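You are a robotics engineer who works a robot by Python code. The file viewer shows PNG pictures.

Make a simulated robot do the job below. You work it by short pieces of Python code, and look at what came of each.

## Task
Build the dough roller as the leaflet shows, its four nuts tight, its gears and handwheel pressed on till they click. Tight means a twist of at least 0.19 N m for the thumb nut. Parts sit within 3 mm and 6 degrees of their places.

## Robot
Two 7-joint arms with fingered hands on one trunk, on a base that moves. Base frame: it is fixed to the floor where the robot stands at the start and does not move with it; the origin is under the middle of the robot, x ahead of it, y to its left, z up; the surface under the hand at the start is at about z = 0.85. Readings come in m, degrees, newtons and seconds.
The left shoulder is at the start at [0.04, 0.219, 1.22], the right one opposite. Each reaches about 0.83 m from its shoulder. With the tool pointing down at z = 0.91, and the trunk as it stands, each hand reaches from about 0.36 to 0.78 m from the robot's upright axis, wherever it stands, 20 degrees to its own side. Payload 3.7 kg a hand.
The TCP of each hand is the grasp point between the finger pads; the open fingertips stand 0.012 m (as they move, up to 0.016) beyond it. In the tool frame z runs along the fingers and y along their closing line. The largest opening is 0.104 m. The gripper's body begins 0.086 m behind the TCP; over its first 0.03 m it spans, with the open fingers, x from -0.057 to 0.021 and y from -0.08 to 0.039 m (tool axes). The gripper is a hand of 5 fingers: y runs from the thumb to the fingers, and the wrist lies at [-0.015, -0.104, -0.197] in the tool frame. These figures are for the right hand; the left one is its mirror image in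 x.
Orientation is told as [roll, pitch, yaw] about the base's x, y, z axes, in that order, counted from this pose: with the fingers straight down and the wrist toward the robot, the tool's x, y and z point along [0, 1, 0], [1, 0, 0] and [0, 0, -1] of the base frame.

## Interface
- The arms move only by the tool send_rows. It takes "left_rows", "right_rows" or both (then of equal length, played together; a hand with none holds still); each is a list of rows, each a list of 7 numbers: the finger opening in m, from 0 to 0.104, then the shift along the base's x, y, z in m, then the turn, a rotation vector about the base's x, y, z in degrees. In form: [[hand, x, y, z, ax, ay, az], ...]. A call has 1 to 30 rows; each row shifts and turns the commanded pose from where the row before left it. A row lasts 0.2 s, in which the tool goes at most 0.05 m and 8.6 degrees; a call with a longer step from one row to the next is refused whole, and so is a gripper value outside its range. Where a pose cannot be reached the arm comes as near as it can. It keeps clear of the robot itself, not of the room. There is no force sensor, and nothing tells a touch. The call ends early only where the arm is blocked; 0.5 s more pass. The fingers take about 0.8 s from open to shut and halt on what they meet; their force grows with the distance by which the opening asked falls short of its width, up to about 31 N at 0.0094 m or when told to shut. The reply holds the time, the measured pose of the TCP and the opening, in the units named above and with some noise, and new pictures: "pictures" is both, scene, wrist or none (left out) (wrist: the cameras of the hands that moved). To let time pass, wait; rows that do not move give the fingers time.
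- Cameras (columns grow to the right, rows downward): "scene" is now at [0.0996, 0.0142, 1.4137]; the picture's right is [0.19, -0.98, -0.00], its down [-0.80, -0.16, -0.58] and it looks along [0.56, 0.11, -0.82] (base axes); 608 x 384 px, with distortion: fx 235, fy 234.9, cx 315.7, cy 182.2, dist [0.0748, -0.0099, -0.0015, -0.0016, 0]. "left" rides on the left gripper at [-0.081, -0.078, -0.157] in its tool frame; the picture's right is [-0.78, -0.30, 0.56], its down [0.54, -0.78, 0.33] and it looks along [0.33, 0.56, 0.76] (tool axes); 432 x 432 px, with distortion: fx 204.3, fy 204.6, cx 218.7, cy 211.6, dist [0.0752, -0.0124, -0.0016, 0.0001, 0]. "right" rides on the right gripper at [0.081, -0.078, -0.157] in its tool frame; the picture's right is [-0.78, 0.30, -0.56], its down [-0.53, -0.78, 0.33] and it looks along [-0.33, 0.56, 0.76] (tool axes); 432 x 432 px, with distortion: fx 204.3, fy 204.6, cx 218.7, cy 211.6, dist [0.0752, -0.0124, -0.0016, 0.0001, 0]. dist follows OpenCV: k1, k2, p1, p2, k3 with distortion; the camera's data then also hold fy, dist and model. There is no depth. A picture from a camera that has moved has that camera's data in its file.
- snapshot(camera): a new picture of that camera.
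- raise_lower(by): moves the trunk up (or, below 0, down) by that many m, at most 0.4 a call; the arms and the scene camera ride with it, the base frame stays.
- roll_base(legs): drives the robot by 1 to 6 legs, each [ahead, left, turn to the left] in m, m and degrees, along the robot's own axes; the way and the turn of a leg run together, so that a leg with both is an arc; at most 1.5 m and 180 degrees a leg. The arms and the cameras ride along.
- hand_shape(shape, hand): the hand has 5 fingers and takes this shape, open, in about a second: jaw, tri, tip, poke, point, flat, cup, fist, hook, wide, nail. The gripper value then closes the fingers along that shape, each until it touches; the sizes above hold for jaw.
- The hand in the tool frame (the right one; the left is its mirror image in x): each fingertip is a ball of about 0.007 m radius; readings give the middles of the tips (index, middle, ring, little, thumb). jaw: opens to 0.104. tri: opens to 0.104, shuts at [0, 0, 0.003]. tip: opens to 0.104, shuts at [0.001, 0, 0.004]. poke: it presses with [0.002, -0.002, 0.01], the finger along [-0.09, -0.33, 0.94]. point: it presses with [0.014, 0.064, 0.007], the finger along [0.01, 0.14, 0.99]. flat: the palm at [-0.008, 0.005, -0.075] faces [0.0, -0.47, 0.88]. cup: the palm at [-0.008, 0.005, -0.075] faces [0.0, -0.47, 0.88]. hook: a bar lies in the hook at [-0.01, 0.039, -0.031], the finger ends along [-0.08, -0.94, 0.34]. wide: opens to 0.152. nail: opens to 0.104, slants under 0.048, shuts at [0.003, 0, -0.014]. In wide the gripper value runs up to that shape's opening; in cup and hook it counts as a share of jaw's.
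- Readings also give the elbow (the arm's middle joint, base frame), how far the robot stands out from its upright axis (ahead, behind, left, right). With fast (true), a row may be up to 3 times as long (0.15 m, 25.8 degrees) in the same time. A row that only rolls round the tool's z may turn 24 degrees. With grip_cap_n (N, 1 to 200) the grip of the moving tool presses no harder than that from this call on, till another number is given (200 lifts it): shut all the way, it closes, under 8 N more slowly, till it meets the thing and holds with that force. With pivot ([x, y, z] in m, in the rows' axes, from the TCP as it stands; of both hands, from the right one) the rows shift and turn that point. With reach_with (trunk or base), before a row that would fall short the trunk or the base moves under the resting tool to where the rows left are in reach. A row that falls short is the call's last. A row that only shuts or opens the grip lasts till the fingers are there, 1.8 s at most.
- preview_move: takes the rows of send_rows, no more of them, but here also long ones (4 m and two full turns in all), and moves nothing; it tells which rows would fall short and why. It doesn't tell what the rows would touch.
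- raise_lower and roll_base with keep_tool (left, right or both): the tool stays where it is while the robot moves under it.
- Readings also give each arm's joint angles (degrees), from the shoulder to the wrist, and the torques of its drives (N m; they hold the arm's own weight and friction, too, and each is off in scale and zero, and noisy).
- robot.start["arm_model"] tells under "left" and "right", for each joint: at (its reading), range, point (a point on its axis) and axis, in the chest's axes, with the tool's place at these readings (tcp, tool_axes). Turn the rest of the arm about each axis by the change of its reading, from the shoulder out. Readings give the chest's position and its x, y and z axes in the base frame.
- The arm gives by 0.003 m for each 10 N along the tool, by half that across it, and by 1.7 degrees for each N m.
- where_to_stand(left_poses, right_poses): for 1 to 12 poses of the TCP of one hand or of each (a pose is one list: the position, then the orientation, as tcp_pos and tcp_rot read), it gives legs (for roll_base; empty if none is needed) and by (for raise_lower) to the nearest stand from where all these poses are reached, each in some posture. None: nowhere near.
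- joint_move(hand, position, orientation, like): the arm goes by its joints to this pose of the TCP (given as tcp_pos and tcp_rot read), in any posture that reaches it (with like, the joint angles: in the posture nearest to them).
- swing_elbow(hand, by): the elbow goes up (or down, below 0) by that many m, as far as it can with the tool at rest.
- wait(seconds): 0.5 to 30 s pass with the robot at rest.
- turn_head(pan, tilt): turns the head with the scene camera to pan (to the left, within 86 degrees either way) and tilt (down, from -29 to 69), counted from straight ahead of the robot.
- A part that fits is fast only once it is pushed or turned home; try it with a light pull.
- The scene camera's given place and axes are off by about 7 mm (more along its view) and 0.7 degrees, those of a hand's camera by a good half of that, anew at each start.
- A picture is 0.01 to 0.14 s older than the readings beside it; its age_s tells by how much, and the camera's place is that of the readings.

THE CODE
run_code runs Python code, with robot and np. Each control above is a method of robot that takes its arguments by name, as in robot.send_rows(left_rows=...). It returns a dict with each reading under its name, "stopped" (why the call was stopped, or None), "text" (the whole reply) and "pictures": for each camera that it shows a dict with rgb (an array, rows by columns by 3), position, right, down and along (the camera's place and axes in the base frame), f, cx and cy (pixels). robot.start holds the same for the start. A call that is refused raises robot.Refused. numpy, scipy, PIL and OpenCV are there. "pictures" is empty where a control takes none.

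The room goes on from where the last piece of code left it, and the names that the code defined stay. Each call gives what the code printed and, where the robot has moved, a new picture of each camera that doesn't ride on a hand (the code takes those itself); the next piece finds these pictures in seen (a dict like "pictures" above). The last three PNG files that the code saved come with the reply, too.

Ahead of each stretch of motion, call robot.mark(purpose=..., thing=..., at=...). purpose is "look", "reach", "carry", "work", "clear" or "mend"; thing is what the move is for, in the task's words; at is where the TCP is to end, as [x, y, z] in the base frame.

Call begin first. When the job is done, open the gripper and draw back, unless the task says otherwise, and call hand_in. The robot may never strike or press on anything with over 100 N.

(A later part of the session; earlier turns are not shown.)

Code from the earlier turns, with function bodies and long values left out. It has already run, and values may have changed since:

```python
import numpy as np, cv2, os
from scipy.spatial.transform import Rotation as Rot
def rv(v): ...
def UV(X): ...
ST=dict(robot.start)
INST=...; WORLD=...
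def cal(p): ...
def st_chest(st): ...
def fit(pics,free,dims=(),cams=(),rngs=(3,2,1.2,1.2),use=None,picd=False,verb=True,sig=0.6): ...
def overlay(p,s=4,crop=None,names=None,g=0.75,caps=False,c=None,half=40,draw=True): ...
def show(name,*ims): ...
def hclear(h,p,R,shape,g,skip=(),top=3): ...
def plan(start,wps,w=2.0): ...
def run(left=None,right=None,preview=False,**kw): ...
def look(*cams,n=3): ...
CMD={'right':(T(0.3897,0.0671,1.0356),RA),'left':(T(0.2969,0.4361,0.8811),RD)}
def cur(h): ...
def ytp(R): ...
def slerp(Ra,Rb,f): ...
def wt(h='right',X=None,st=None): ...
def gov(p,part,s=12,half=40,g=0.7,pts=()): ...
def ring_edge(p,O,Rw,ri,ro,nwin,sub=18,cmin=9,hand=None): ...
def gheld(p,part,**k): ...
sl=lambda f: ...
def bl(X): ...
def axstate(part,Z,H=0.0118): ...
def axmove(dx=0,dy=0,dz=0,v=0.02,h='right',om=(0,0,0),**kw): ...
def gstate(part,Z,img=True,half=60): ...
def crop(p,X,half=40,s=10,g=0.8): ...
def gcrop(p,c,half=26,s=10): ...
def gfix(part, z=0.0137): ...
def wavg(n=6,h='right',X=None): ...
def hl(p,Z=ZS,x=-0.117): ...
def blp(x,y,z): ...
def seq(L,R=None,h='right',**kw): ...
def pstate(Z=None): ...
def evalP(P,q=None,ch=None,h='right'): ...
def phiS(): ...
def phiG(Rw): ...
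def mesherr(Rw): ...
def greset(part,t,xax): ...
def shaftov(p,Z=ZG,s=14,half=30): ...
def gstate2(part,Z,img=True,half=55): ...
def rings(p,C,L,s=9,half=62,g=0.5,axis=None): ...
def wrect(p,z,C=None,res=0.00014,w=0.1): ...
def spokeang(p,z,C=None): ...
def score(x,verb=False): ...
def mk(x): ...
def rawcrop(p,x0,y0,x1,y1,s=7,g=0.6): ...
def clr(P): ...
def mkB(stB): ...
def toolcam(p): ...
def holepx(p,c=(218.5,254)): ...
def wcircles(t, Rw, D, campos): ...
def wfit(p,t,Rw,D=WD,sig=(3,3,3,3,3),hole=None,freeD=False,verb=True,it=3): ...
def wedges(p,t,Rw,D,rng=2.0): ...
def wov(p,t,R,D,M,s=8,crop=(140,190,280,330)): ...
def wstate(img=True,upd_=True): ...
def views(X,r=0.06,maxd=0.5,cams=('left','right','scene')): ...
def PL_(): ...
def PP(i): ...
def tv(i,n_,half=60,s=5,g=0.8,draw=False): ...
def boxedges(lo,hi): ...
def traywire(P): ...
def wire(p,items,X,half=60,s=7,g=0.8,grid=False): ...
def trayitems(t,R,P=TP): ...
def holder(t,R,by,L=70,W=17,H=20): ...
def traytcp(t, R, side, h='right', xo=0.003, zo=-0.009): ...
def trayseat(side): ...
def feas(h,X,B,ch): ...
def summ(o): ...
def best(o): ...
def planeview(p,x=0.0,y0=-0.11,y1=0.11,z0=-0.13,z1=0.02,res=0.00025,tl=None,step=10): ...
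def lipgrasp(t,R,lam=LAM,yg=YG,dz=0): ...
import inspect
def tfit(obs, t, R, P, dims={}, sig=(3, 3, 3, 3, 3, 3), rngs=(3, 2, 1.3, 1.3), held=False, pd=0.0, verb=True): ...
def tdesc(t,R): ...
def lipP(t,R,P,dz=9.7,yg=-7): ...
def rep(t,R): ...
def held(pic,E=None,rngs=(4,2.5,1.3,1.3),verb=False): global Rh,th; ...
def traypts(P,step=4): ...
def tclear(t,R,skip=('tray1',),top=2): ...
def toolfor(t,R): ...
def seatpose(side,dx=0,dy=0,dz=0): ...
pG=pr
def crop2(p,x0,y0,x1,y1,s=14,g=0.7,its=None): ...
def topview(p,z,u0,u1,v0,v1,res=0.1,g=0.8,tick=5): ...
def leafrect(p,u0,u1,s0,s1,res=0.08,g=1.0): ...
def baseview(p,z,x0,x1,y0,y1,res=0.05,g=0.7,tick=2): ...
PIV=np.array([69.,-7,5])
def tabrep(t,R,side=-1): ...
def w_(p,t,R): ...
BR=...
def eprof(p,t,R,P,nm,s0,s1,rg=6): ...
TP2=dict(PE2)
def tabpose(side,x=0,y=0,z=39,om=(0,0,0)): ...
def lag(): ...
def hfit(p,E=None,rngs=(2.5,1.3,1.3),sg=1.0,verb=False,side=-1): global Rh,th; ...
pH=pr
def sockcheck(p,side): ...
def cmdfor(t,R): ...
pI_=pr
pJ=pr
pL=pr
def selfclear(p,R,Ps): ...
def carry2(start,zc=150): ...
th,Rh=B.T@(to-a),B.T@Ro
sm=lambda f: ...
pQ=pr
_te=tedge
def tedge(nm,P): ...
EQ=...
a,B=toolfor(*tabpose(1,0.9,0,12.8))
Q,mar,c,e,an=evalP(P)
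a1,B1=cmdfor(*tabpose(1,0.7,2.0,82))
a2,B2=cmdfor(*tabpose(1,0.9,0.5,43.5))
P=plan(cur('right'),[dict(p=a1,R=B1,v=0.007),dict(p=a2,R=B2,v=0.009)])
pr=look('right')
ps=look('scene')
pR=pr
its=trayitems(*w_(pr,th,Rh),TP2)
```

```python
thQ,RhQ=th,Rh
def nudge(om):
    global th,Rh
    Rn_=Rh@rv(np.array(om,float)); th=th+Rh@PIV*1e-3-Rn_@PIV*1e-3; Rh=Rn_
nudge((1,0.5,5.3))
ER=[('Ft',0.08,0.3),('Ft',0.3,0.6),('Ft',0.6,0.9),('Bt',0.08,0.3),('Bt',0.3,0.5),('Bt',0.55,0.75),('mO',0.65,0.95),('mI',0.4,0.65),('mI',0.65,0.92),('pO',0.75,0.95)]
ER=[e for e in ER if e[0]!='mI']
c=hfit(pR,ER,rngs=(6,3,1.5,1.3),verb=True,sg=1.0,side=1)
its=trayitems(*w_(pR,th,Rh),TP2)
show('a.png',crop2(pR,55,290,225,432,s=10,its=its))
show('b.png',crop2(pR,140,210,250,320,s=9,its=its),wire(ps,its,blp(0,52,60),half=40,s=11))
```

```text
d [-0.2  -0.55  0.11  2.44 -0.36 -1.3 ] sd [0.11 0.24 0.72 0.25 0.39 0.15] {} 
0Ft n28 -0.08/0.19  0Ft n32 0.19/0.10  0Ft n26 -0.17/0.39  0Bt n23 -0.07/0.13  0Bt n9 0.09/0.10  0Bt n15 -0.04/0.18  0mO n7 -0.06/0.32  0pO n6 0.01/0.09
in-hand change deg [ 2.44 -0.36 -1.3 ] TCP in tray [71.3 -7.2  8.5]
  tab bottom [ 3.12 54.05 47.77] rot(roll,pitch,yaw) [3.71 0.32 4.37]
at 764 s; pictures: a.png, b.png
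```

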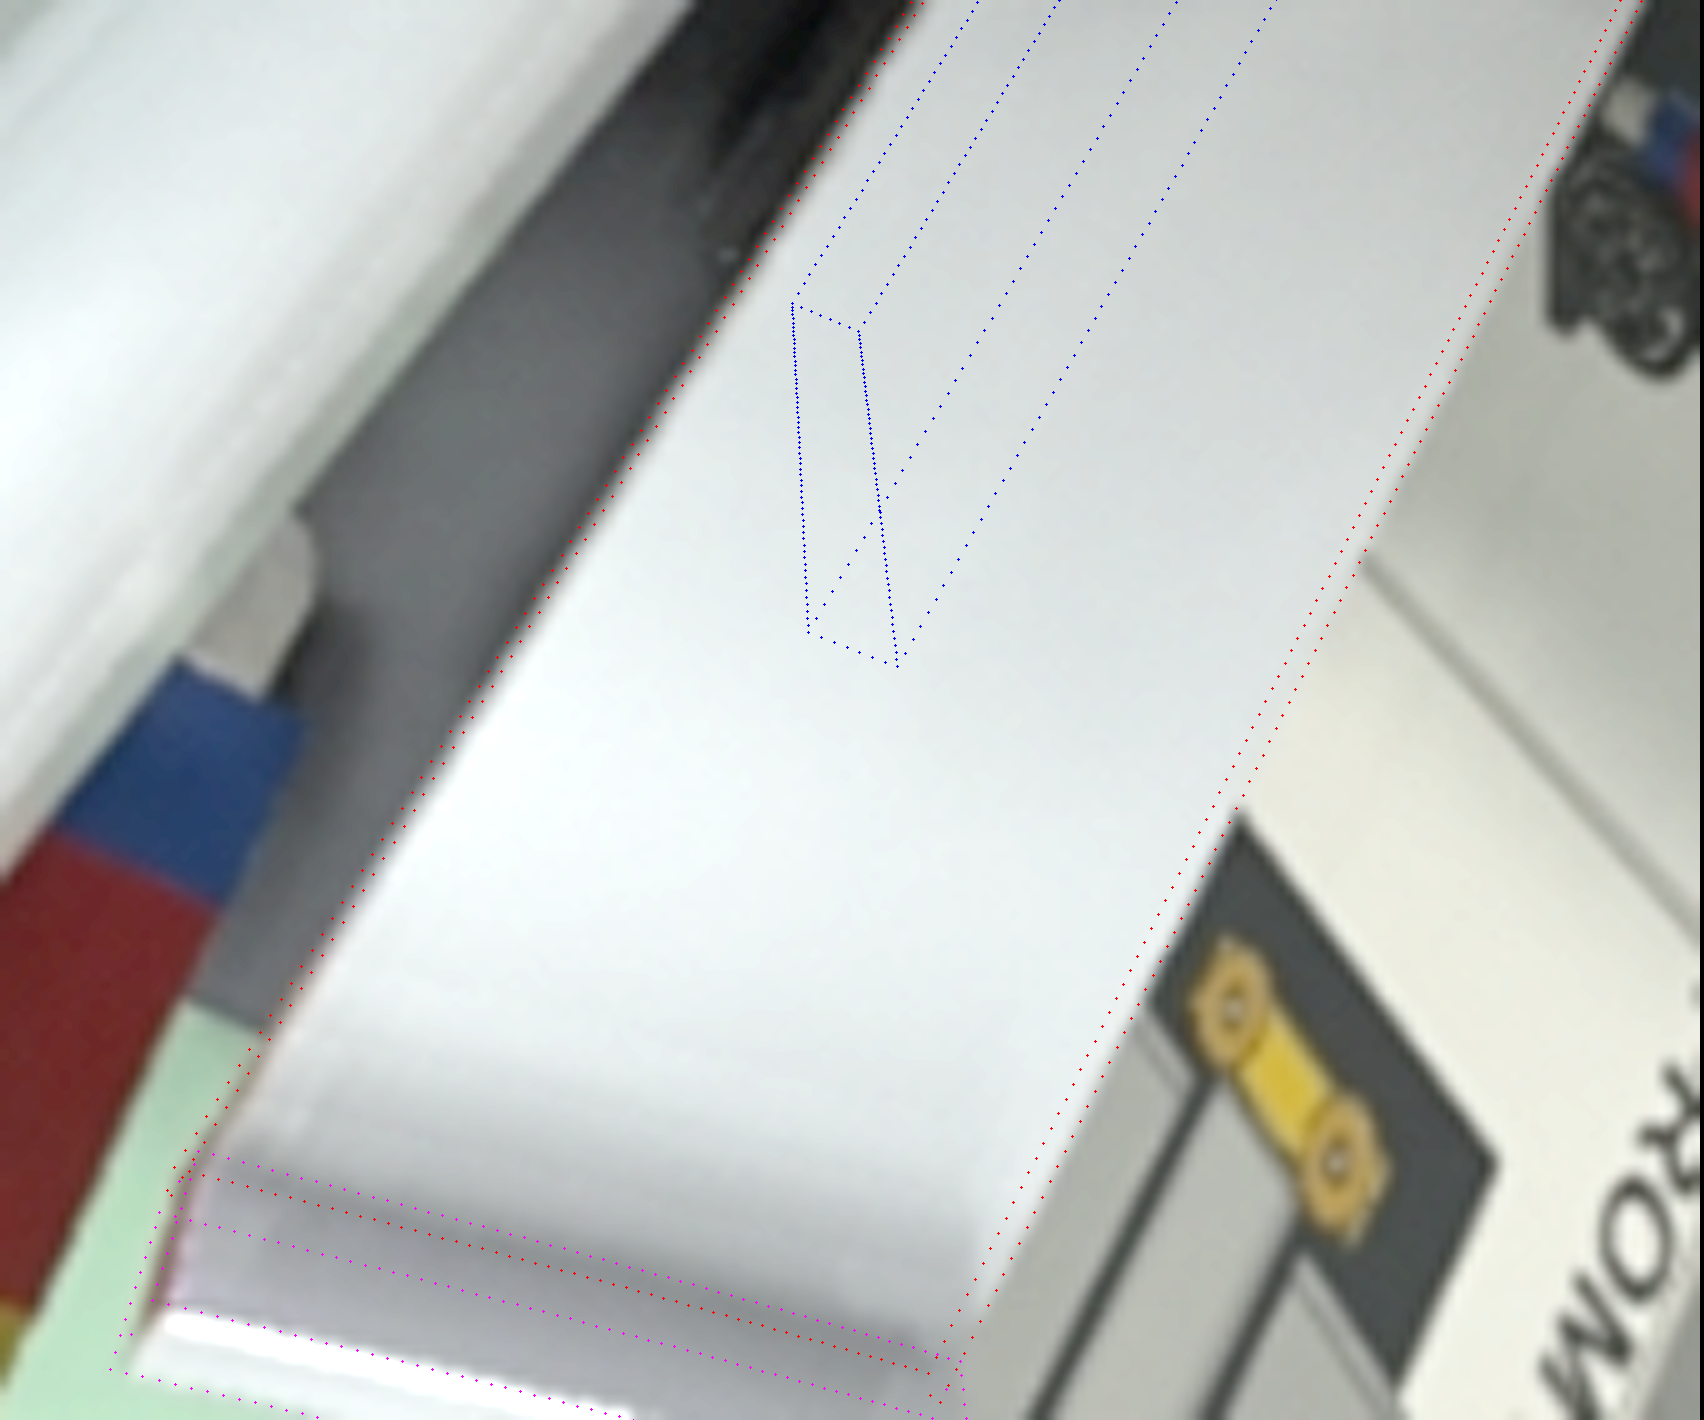

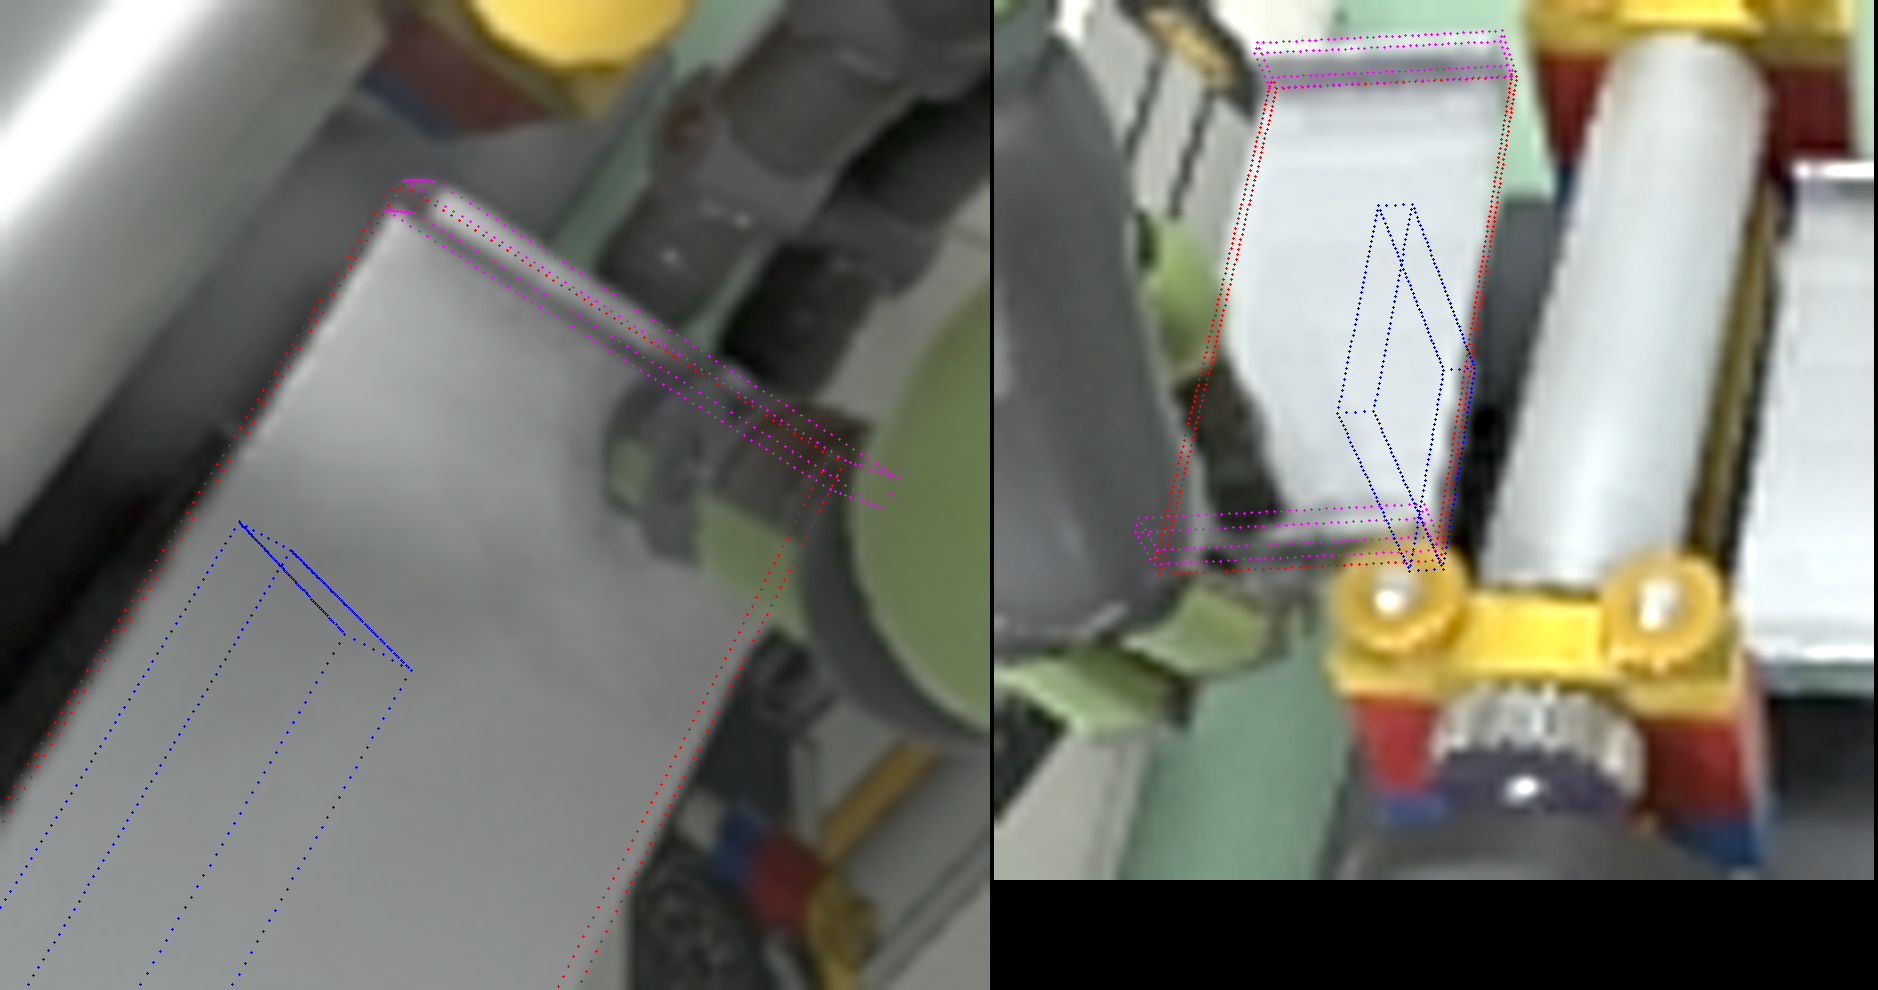

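```python
BR['mVF']=(0,-1,0); CHR=('mO',)
for E_,dm in ((ER+[('mI',0.55,0.75),('mI',0.75,0.93)],dict(lt=1.5)),([('Ft',0.02,0.08)]+ER+[('mI',0.55,0.75),('mI',0.75,0.93),('mVFi',0.2,0.9),('mEF',0.1,0.6)],dict(lt=1.5,W=0.5))):
    t_,R_,_=tfit2([(pR,E_)],th,Rh,TP2,dims=dm,held=True,rngs=(2,1.3,1.3),sig=(1,1,1,5,3,3),piv=PIV); print((R_.T@(-t_)*1e3).round(1)); tabrep(*w_(pR,t_,R_),1)
tw,Rw=w_(pR,th,Rh)
for e in (('Ft',0.02,0.07),('Ft',0.12,0.25),('Ft',0.4,0.6),('Ft',0.8,0.95),('Bt',0.08,0.2),('Bt',0.66,0.74),('mO',0.75,0.95)): eprof(pR,tw,Rw,TP2,*e,rg=4)
def basefit(p):
    q=dict(p); fit([p],[],use=[x for k,x in WORLD.items() if k not in('tray1','tray2','mat') and not INST[x].get('hand')],picd=True,rngs=(2,1.2,1.2),verb=False); d=p['d'].copy(); p['d']=np.zeros(6); return d
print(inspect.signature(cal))
```

```text
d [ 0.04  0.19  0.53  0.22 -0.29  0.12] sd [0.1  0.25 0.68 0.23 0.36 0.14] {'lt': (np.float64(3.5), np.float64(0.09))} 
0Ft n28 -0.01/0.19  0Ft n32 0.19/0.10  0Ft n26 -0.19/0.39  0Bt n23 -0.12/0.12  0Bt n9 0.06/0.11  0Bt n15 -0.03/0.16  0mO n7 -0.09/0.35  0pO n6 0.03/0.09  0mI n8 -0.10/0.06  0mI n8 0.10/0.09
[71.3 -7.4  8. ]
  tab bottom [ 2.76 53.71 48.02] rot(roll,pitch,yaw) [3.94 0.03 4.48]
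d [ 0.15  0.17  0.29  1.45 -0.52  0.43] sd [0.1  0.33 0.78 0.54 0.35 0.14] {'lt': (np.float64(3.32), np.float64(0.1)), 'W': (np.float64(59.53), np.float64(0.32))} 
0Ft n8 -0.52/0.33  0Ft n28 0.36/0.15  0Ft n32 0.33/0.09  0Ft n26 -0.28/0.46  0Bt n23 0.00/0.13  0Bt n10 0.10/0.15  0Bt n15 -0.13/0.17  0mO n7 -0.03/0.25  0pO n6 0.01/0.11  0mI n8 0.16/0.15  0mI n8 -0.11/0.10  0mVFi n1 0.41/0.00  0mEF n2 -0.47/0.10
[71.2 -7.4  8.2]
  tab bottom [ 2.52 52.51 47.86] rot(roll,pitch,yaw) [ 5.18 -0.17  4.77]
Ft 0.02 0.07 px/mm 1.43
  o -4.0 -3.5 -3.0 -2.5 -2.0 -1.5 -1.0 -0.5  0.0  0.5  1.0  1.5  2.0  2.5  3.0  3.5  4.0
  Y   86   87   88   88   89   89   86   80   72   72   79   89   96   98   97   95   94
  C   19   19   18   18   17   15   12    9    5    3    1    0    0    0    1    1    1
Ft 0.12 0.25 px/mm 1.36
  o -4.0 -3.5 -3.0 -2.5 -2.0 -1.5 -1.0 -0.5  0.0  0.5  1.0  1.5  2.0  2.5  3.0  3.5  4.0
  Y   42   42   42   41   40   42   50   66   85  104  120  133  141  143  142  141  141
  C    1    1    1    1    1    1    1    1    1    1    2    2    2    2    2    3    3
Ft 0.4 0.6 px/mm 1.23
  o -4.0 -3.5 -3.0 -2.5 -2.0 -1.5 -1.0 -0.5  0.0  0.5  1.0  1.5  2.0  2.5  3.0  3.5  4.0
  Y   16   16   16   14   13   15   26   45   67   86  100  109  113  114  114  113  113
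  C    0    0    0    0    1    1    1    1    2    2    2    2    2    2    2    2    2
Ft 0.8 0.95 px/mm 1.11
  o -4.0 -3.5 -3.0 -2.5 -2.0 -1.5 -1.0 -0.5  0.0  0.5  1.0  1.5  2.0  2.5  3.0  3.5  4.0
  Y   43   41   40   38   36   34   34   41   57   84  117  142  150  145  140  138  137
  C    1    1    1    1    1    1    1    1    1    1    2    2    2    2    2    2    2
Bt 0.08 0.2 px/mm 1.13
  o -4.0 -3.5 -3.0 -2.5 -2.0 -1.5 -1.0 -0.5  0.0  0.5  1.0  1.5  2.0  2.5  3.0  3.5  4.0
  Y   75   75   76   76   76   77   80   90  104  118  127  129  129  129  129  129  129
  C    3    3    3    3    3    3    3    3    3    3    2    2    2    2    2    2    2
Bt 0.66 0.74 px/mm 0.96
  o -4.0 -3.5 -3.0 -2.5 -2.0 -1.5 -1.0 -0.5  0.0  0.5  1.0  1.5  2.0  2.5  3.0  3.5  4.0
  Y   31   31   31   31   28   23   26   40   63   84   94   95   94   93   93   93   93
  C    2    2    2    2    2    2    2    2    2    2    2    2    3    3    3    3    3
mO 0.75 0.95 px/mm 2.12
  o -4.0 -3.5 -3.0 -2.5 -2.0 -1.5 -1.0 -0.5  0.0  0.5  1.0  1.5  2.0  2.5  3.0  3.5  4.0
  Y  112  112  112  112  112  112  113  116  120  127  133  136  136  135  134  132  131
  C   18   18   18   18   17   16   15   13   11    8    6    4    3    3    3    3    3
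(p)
at 764 s; pictures: none, as the robot has not moved
```

```python
def variants(p,t,R,side,Bs,ms=(0.55,0.93),Fs=(0.78,0.95)):
    for nm,E_ in (('noFt',[]),('Ftend',[('Ft',)+Fs])):
        E_=E_+[('Bt',)+b for b in Bs]+[('mO',max(ms[0],0.1),ms[1]),('mI',ms[0],(ms[0]+ms[1])/2),('mI',(ms[0]+ms[1])/2,ms[1]),('pO',0.75,0.95)]
        R0_=R; t0_=t+R@np.array([0,0,1.0])*((R.T@(-t))[2]-0.0082)
        t_,R_,P_=tfit2([(p,E_)],t0_,R0_,TP2,dims=dict(lt=1.5),held=True,rngs=(2,1.3,1.3),sig=(1,2,0.4,5,3,3),piv=PIV,verb=False); print(nm,(R_.T@(-t_)*1e3).round(1),round(P_['lt'],2),end=' '); tabrep(*w_(p,t_,R_),side)
    return t_,R_
tR,RR=variants(pR,th,Rh,1,[(0.08,0.3),(0.3,0.42),(0.6,0.75)],ms=(0.62,0.93))
_=variants(pQ,thQ,RhQ,1,[(0.1,0.3),(0.3,0.42),(0.5,0.7)],ms=(0.4,0.93))
for q_,tt in ((pI_,(-1.17,0.1,32.28,(1.04,0.74,0.09))),(pJ,(0,0,25.33,(-1.64,0.81,-1.18)))):
    t_,R_=tabpose(-1,tt[0],tt[1],tt[2]-1.2,tt[3]); a,B=q_['tools']['right']
    _=variants(q_,B.T@(t_-a),B.T@R_,-1,[(0.08,0.3),(0.3,0.5),(0.5,0.72)],ms=(0.3,0.8))
show('c.png',overlay(pR,5,crop=(0,130,240,432),names=[x for k,x in WORLD.items() if k not in('tray1','tray2','mat')]))
```

```text
noFt [71.3 -6.9  8.2] 3.39   tab bottom [ 2.62 53.14 47.85] rot(roll,pitch,yaw) [ 4.86 -0.09  4.55]
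Ftend [71.3 -6.8  8.2] 3.39   tab bottom [ 2.64 53.11 47.83] rot(roll,pitch,yaw) [ 4.92 -0.09  4.51]
noFt [71.2 -7.9  8.2] 3.58   tab bottom [  1.37  59.71 101.6 ] rot(roll,pitch,yaw) [-5.26  3.   -1.27]
Ftend [71.3 -6.6  9.3] 3.56   tab bottom [  1.87  59.33 101.11] rot(roll,pitch,yaw) [-4.42  3.31 -1.74]
noFt [71.  -5.4  8.2] 3.37   tab bottom [ -1.1  -51.84  31.14] rot(roll,pitch,yaw) [1.05 0.69 0.08]
Ftend [71.  -5.5  8.1] 3.37   tab bottom [ -1.09 -51.91  31.15] rot(roll,pitch,yaw) [0.94 0.67 0.13]
noFt [71.1 -5.6  8.2] 3.36   tab bottom [  0.43 -51.99  24.48] rot(roll,pitch,yaw) [-1.82  0.5  -1.16]
Ftend [71.1 -5.6  8.2] 3.37   tab bottom [  0.44 -51.98  24.49] rot(roll,pitch,yaw) [-1.82  0.48 -1.13]
at 764 s; pictures: c.png
```

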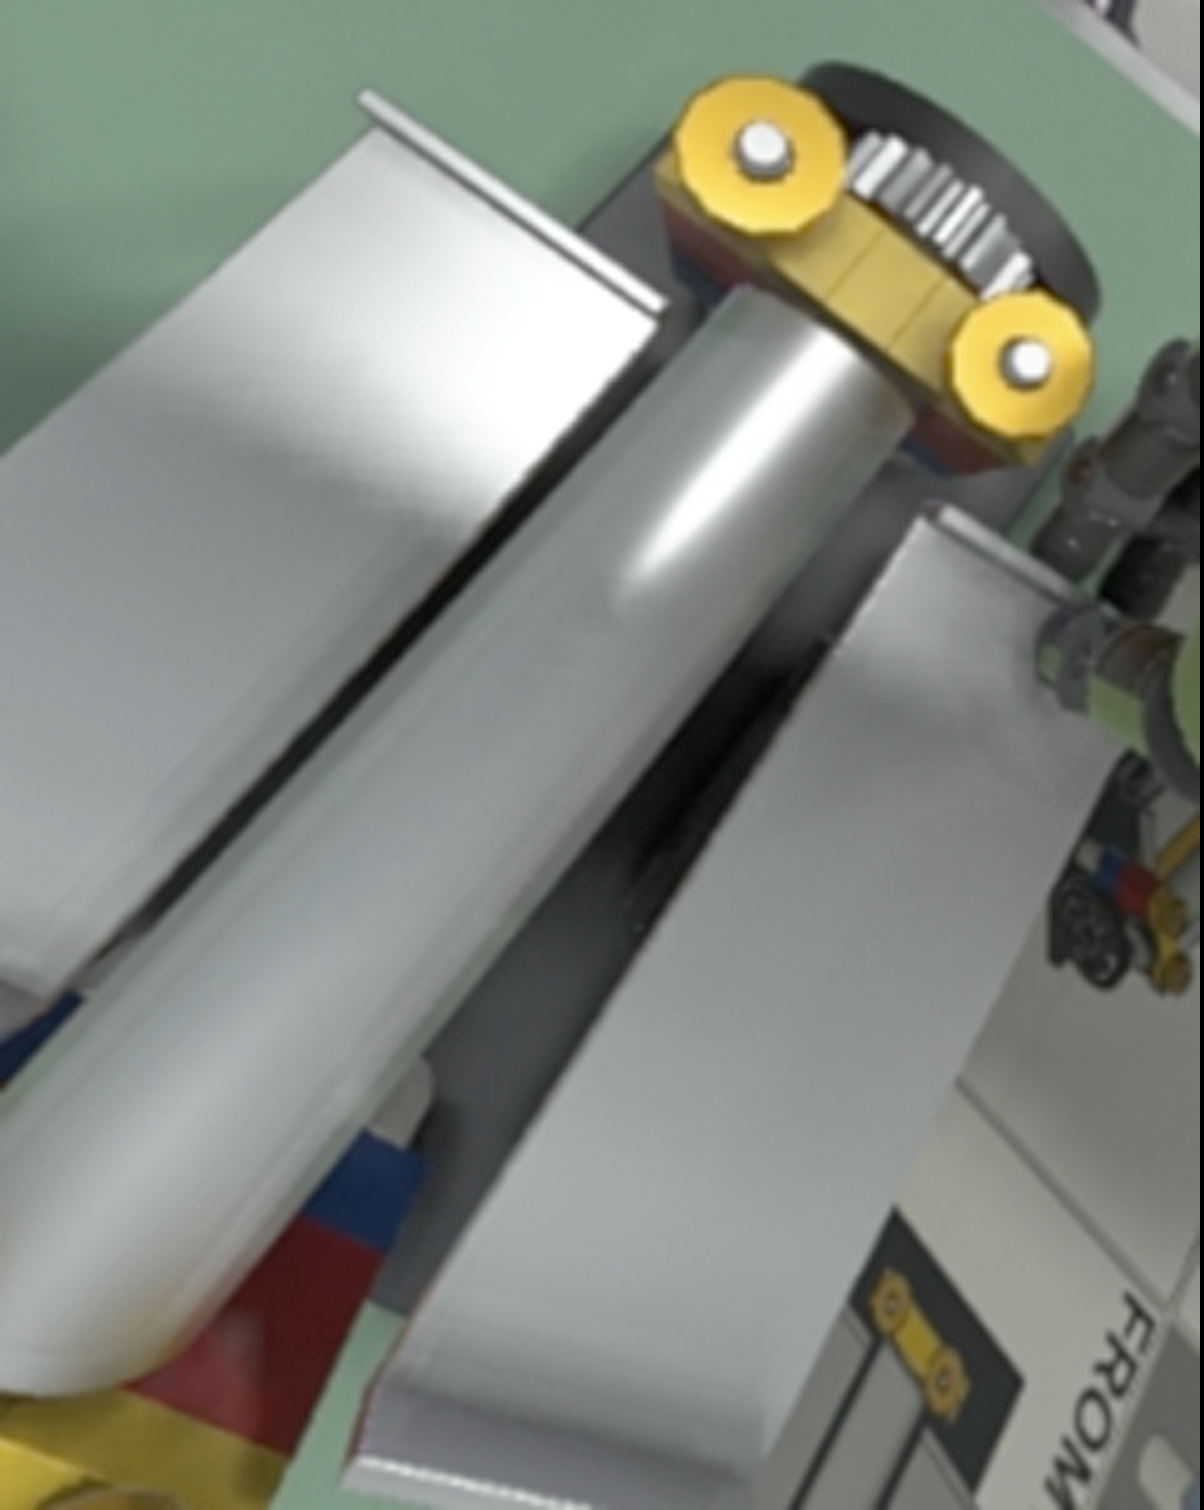

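```python
th,Rh=tR,RR
def stud(p,x,y):
    im,r_,xs,ys=baseview(p,144.3,x-7,x+7,y-7,y+7,res=0.05); b=r_[...,2].astype(float); m=b>(b.max()*0.8); Xx,Yy=np.meshgrid(xs,ys)
    return np.array([Xx[m].mean(),Yy[m].mean()]).round(2),im
ims=[]
for q_ in (pQ,pR):
    for x,y in ((-92,26),(-92,-26)):
        c_,im=stud(q_,x,y); print(q_['id'],c_); ims.append(im)
for q_ in (pG,pH,pI_,pJ,pL):
    print(q_['id'],[stud(q_,92,y)[0] for y in (26,-26)])
show('a.png',np.hstack(ims)); show('c.png',sockcheck(pR,1))
```

```text
p466 [-91.03  26.17]
p466 [-91.44 -25.41]
p468 [-91.14  25.57]
p468 [-91.47 -26.41]
p447 [array([92.04, 25.5 ]), array([ 91.67, -26.41])]
p449 [array([91.53, 25.47]), array([ 88.07, -22.89])]
p451 [array([91.23, 24.6 ]), array([ 88.07, -23.47])]
p453 [array([91.95, 25.24]), array([ 88.69, -23.14])]
p457 [array([91.48, 24.54]), array([ 91.2 , -27.23])]
[(45.35, -14.0)]
[(47.25, -18.0)]
[(-38.25, -2.5)]
at 764 s; pictures: a.png, c.png
```

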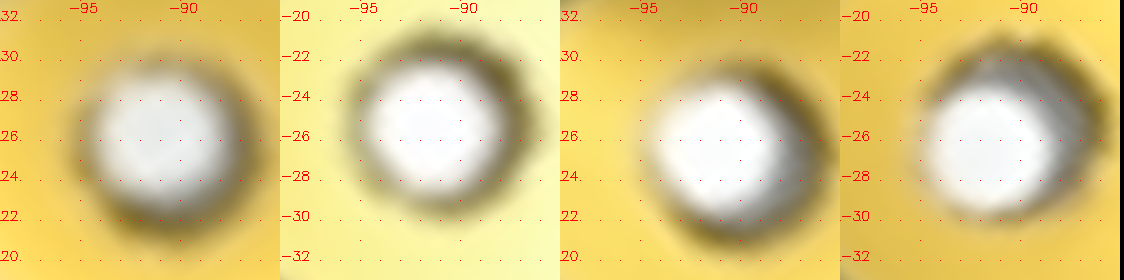

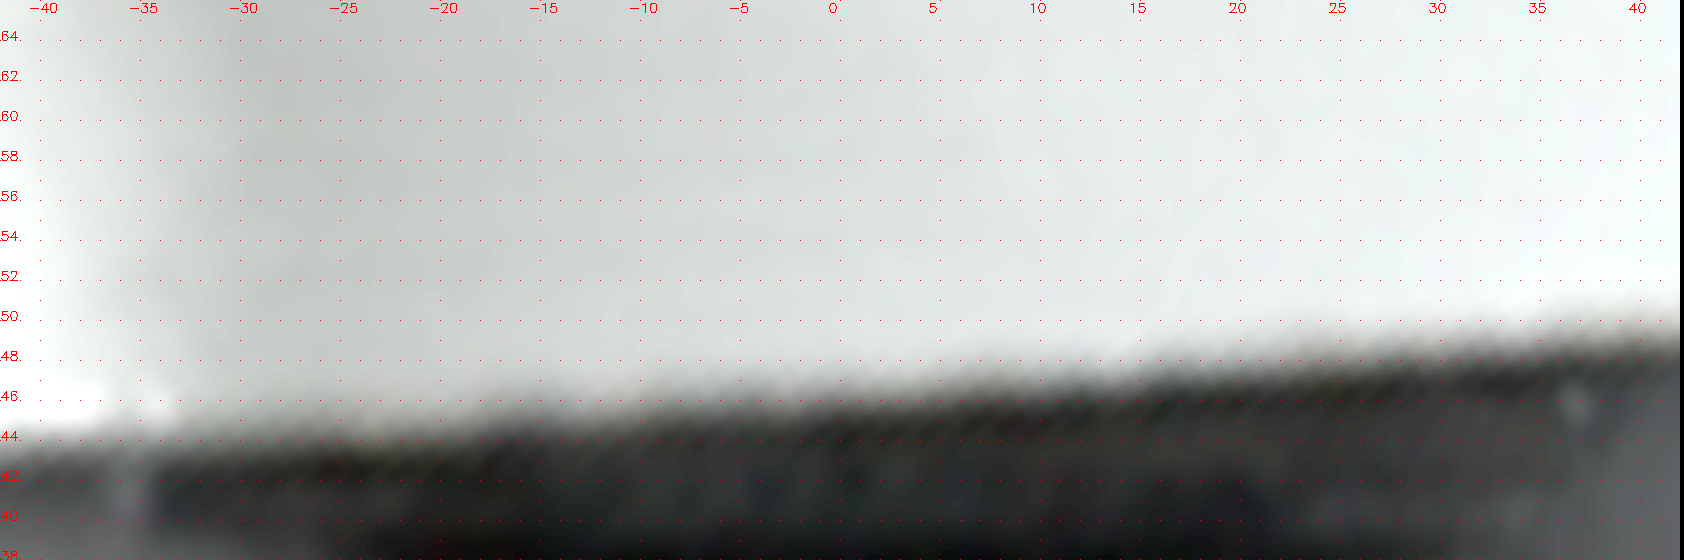

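```python
SX,SY=0.8,-0.7
def corners(t,R):
    o=[(bl(t+R@np.array([sx*30.5,TP2['by'],-TP2['bh']])*1e-3)*1e3).round(1) for sx in (1,-1)]; print('  near corner',o[0],'far corner',o[1]); return o
def lfit(p,Bs=((0.08,0.3),(0.3,0.42),(0.6,0.75)),ms=(0.55,0.93),rngs=(2,1.3,1.3),ft=()):
    global th,Rh
    E_=list(ft)+[('Bt',)+b for b in Bs]+[('mO',ms[0],ms[1]),('mI',ms[0],(ms[0]+ms[1])/2),('mI',(ms[0]+ms[1])/2,ms[1]),('pO',0.75,0.95)]
    t0_=th+Rh[:,2]*((Rh.T@(-th))[2]-0.0082)
    t_,R_,P_=tfit2([(p,E_)],t0_,Rh,TP2,dims=dict(lt=0.3),held=True,rngs=rngs,sig=(1,2,0.4,5,3,3),piv=PIV,verb=True)
    print('in-hand change',np.degrees(Rot.from_matrix(Rh.T@R_).as_rotvec()).round(2),(R_.T@(-t_)*1e3).round(1)); th,Rh=t_,R_
    tabrep(*w_(p,th,Rh),1); print('  studs',[stud(p,-92,y)[0] for y in (26,-26)]); return corners(*w_(p,th,Rh))
tt,Rt_=tabpose(1,SX+1.0,SY,38.6,om=(0,2.5,0)); corners(tt,Rt_)
a2,B2=cmdfor(tt,Rt_); a,B=toolfor(tt,Rt_); print(ytp(B).round(1),hclear('right',a,B,'tri',0.006,skip=('tray1','tray2'),top=3),tclear(tt,Rt_,skip=('tray1','tray2','base')))
p0,R0=CMD['right']
rows=[(p0+(a2-p0)*f,slerp(R0,B2,f),0.0) for f in (0.12,0.35,0.62,0.86,1.0)]
run(right=rows); wt(); print(ST['right_fingertips'])
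pr=look('right'); ps=look('scene'); pS=pr
its=trayitems(*w_(pr,th,Rh),TP2)
show('r.png',crop2(pr,0,130,260,432,s=4,its=its),wire(ps,its,blp(0,52,60),half=40,s=11))
```

```text
near corner [-28.7  51.3  37.3] far corner [32.3 51.3 39.9]
[177.6   0.9 -22.9] [(6.5, 'cap2', 'ix2'), (7.0, 'red1', 'ix2'), (14.6, 'nutC', 'ix2')] [(8.2, 'silver'), (10.4, 'cap2')]
right uvz [412.6 157.6 965.4] rpy [  0.6  22.7 177.4] gap 0.0048 E [ 459. -120. 1214.] q [87.1, 22.3, -93.5, 92.0, 101.2, -82.9, -78.5] t 765.6
   off [-3.4  1.3 -0.3] [0.1 0.1 0.2]
   F tool [-0.3 -0.6 -0.5] Mz -0.098
[[0.0078, 0.0084, 0.0025], [-0.0087, 0.0074, 0.0029], [-0.025, -0.0049, -0.0646], [-0.0367, -0.0053, -0.0697], [-0.0006, -0.0086, 0.0025]]
at 766 s; pictures: scene, r.png
```

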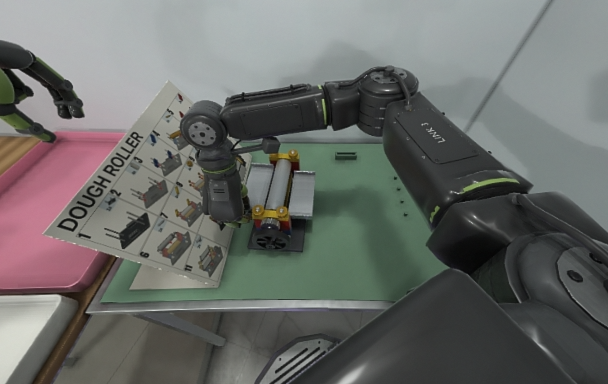

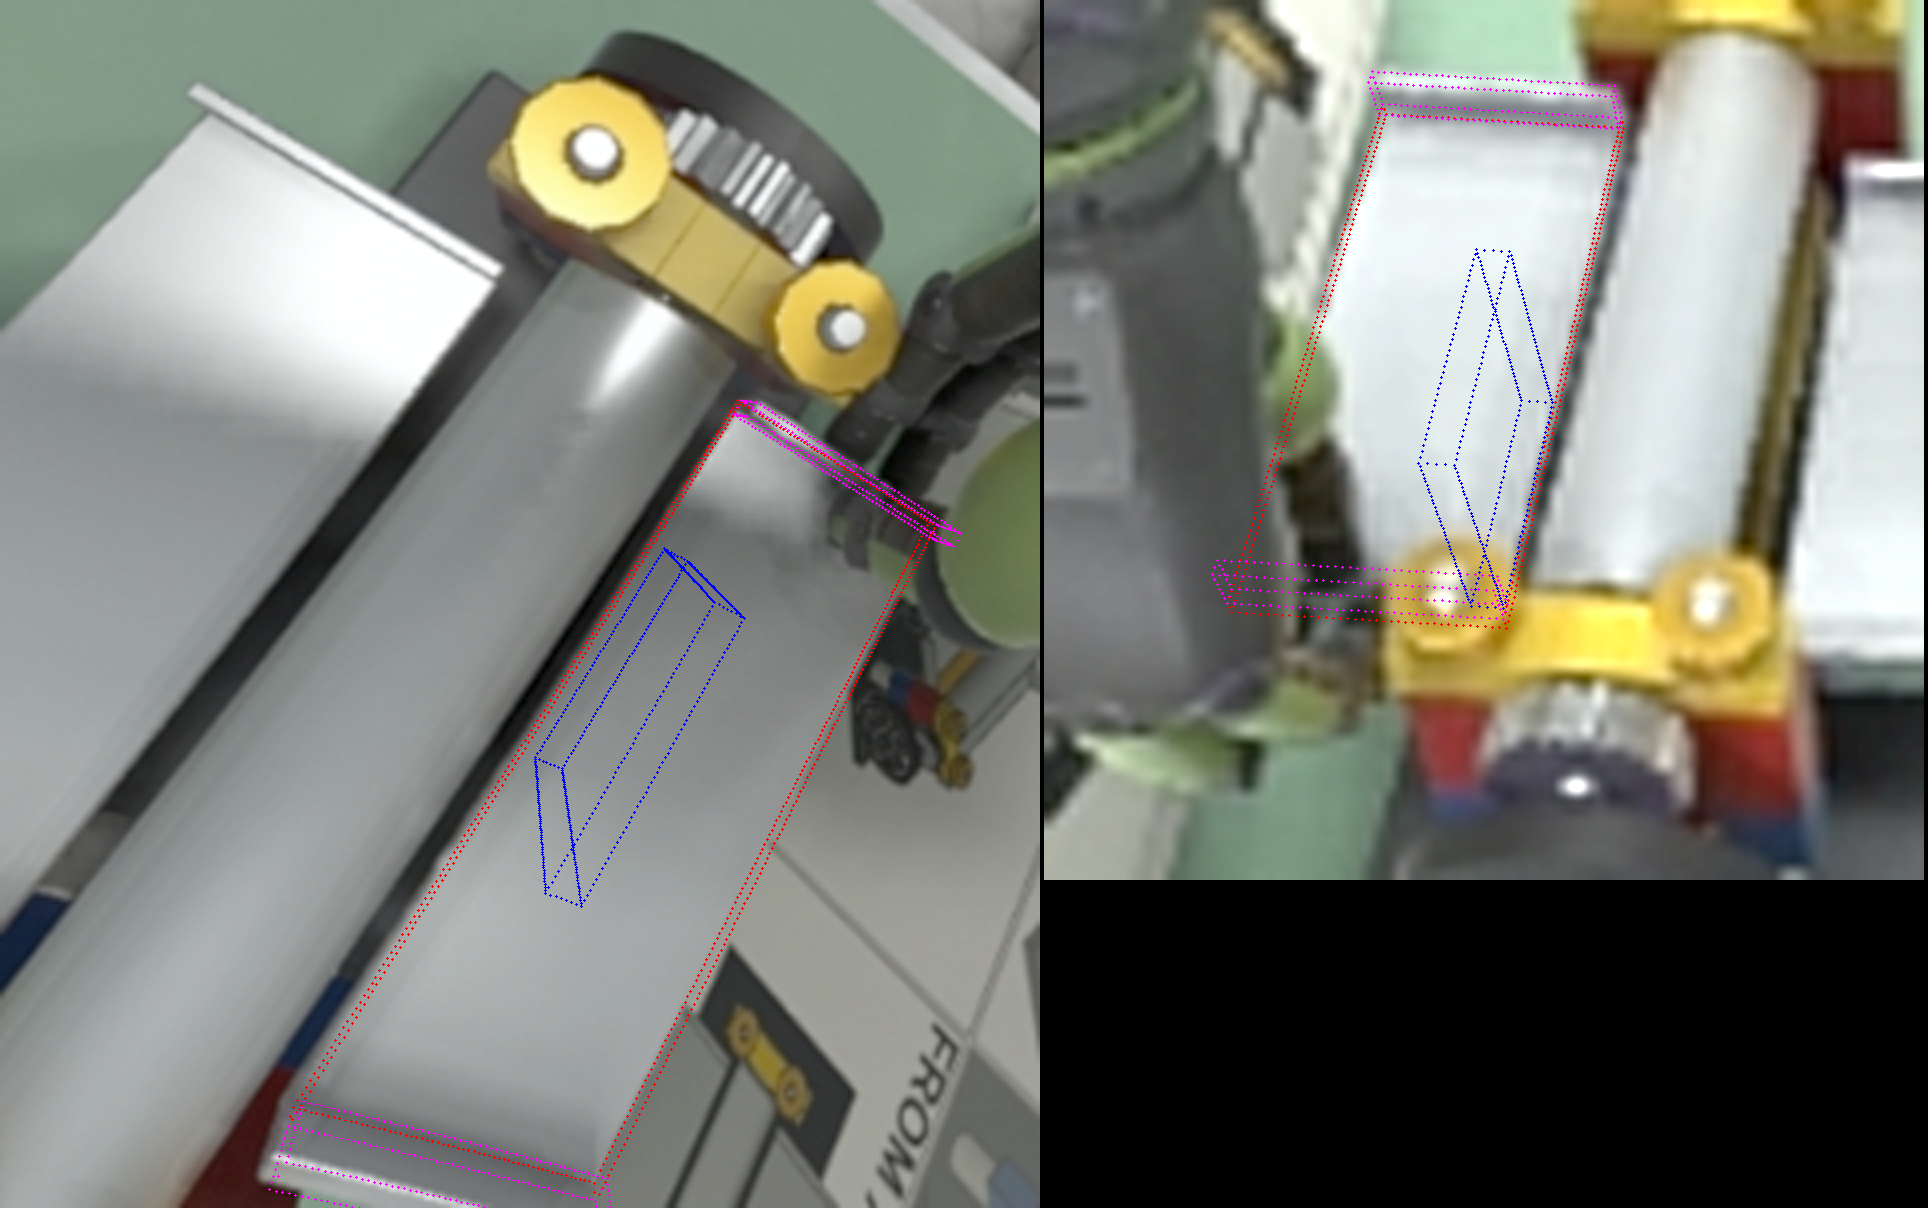

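```python
nudge((-0.5,0,-1.0))
o=lfit(pS,rngs=(4,2,1.3,1.3),ms=(0.5,0.8),Bs=((0.08,0.3),(0.3,0.4),(0.58,0.75)))
its=trayitems(*w_(pS,th,Rh),TP2)
show('a.png',crop2(pS,55,290,225,432,s=9,its=its))
show('b.png',crop2(pS,140,210,250,320,s=9,its=its),wire(ps,its,blp(0,52,60),half=40,s=11))
```

```text
d [-0.02  0.39 -0.01  0.08 -0.08 -0.05] sd [0.12 0.44 0.4  0.66 0.22 0.18] {'lt': (np.float64(3.46), np.float64(0.1))} 
0Bt n24 -0.17/0.31  0Bt n6 0.40/0.06  0Bt n13 -0.12/0.18  0mO n5 -0.06/0.30  0mI n6 0.02/0.06  0mI n6 -0.01/0.09  0pO n6 0.00/0.13
in-hand change [ 0.08 -0.08 -0.05] [71.3 -7.1  8.2]
  tab bottom [-0.24 49.9  35.98] rot(roll,pitch,yaw) [-0.72  2.22 -1.32]
  studs [array([-91.71,  25.53]), array([-92.06, -26.19])]
  near corner [-30.7  50.6  34.8] far corner [30.2 49.2 37.2]
at 766 s; pictures: a.png, b.png
```

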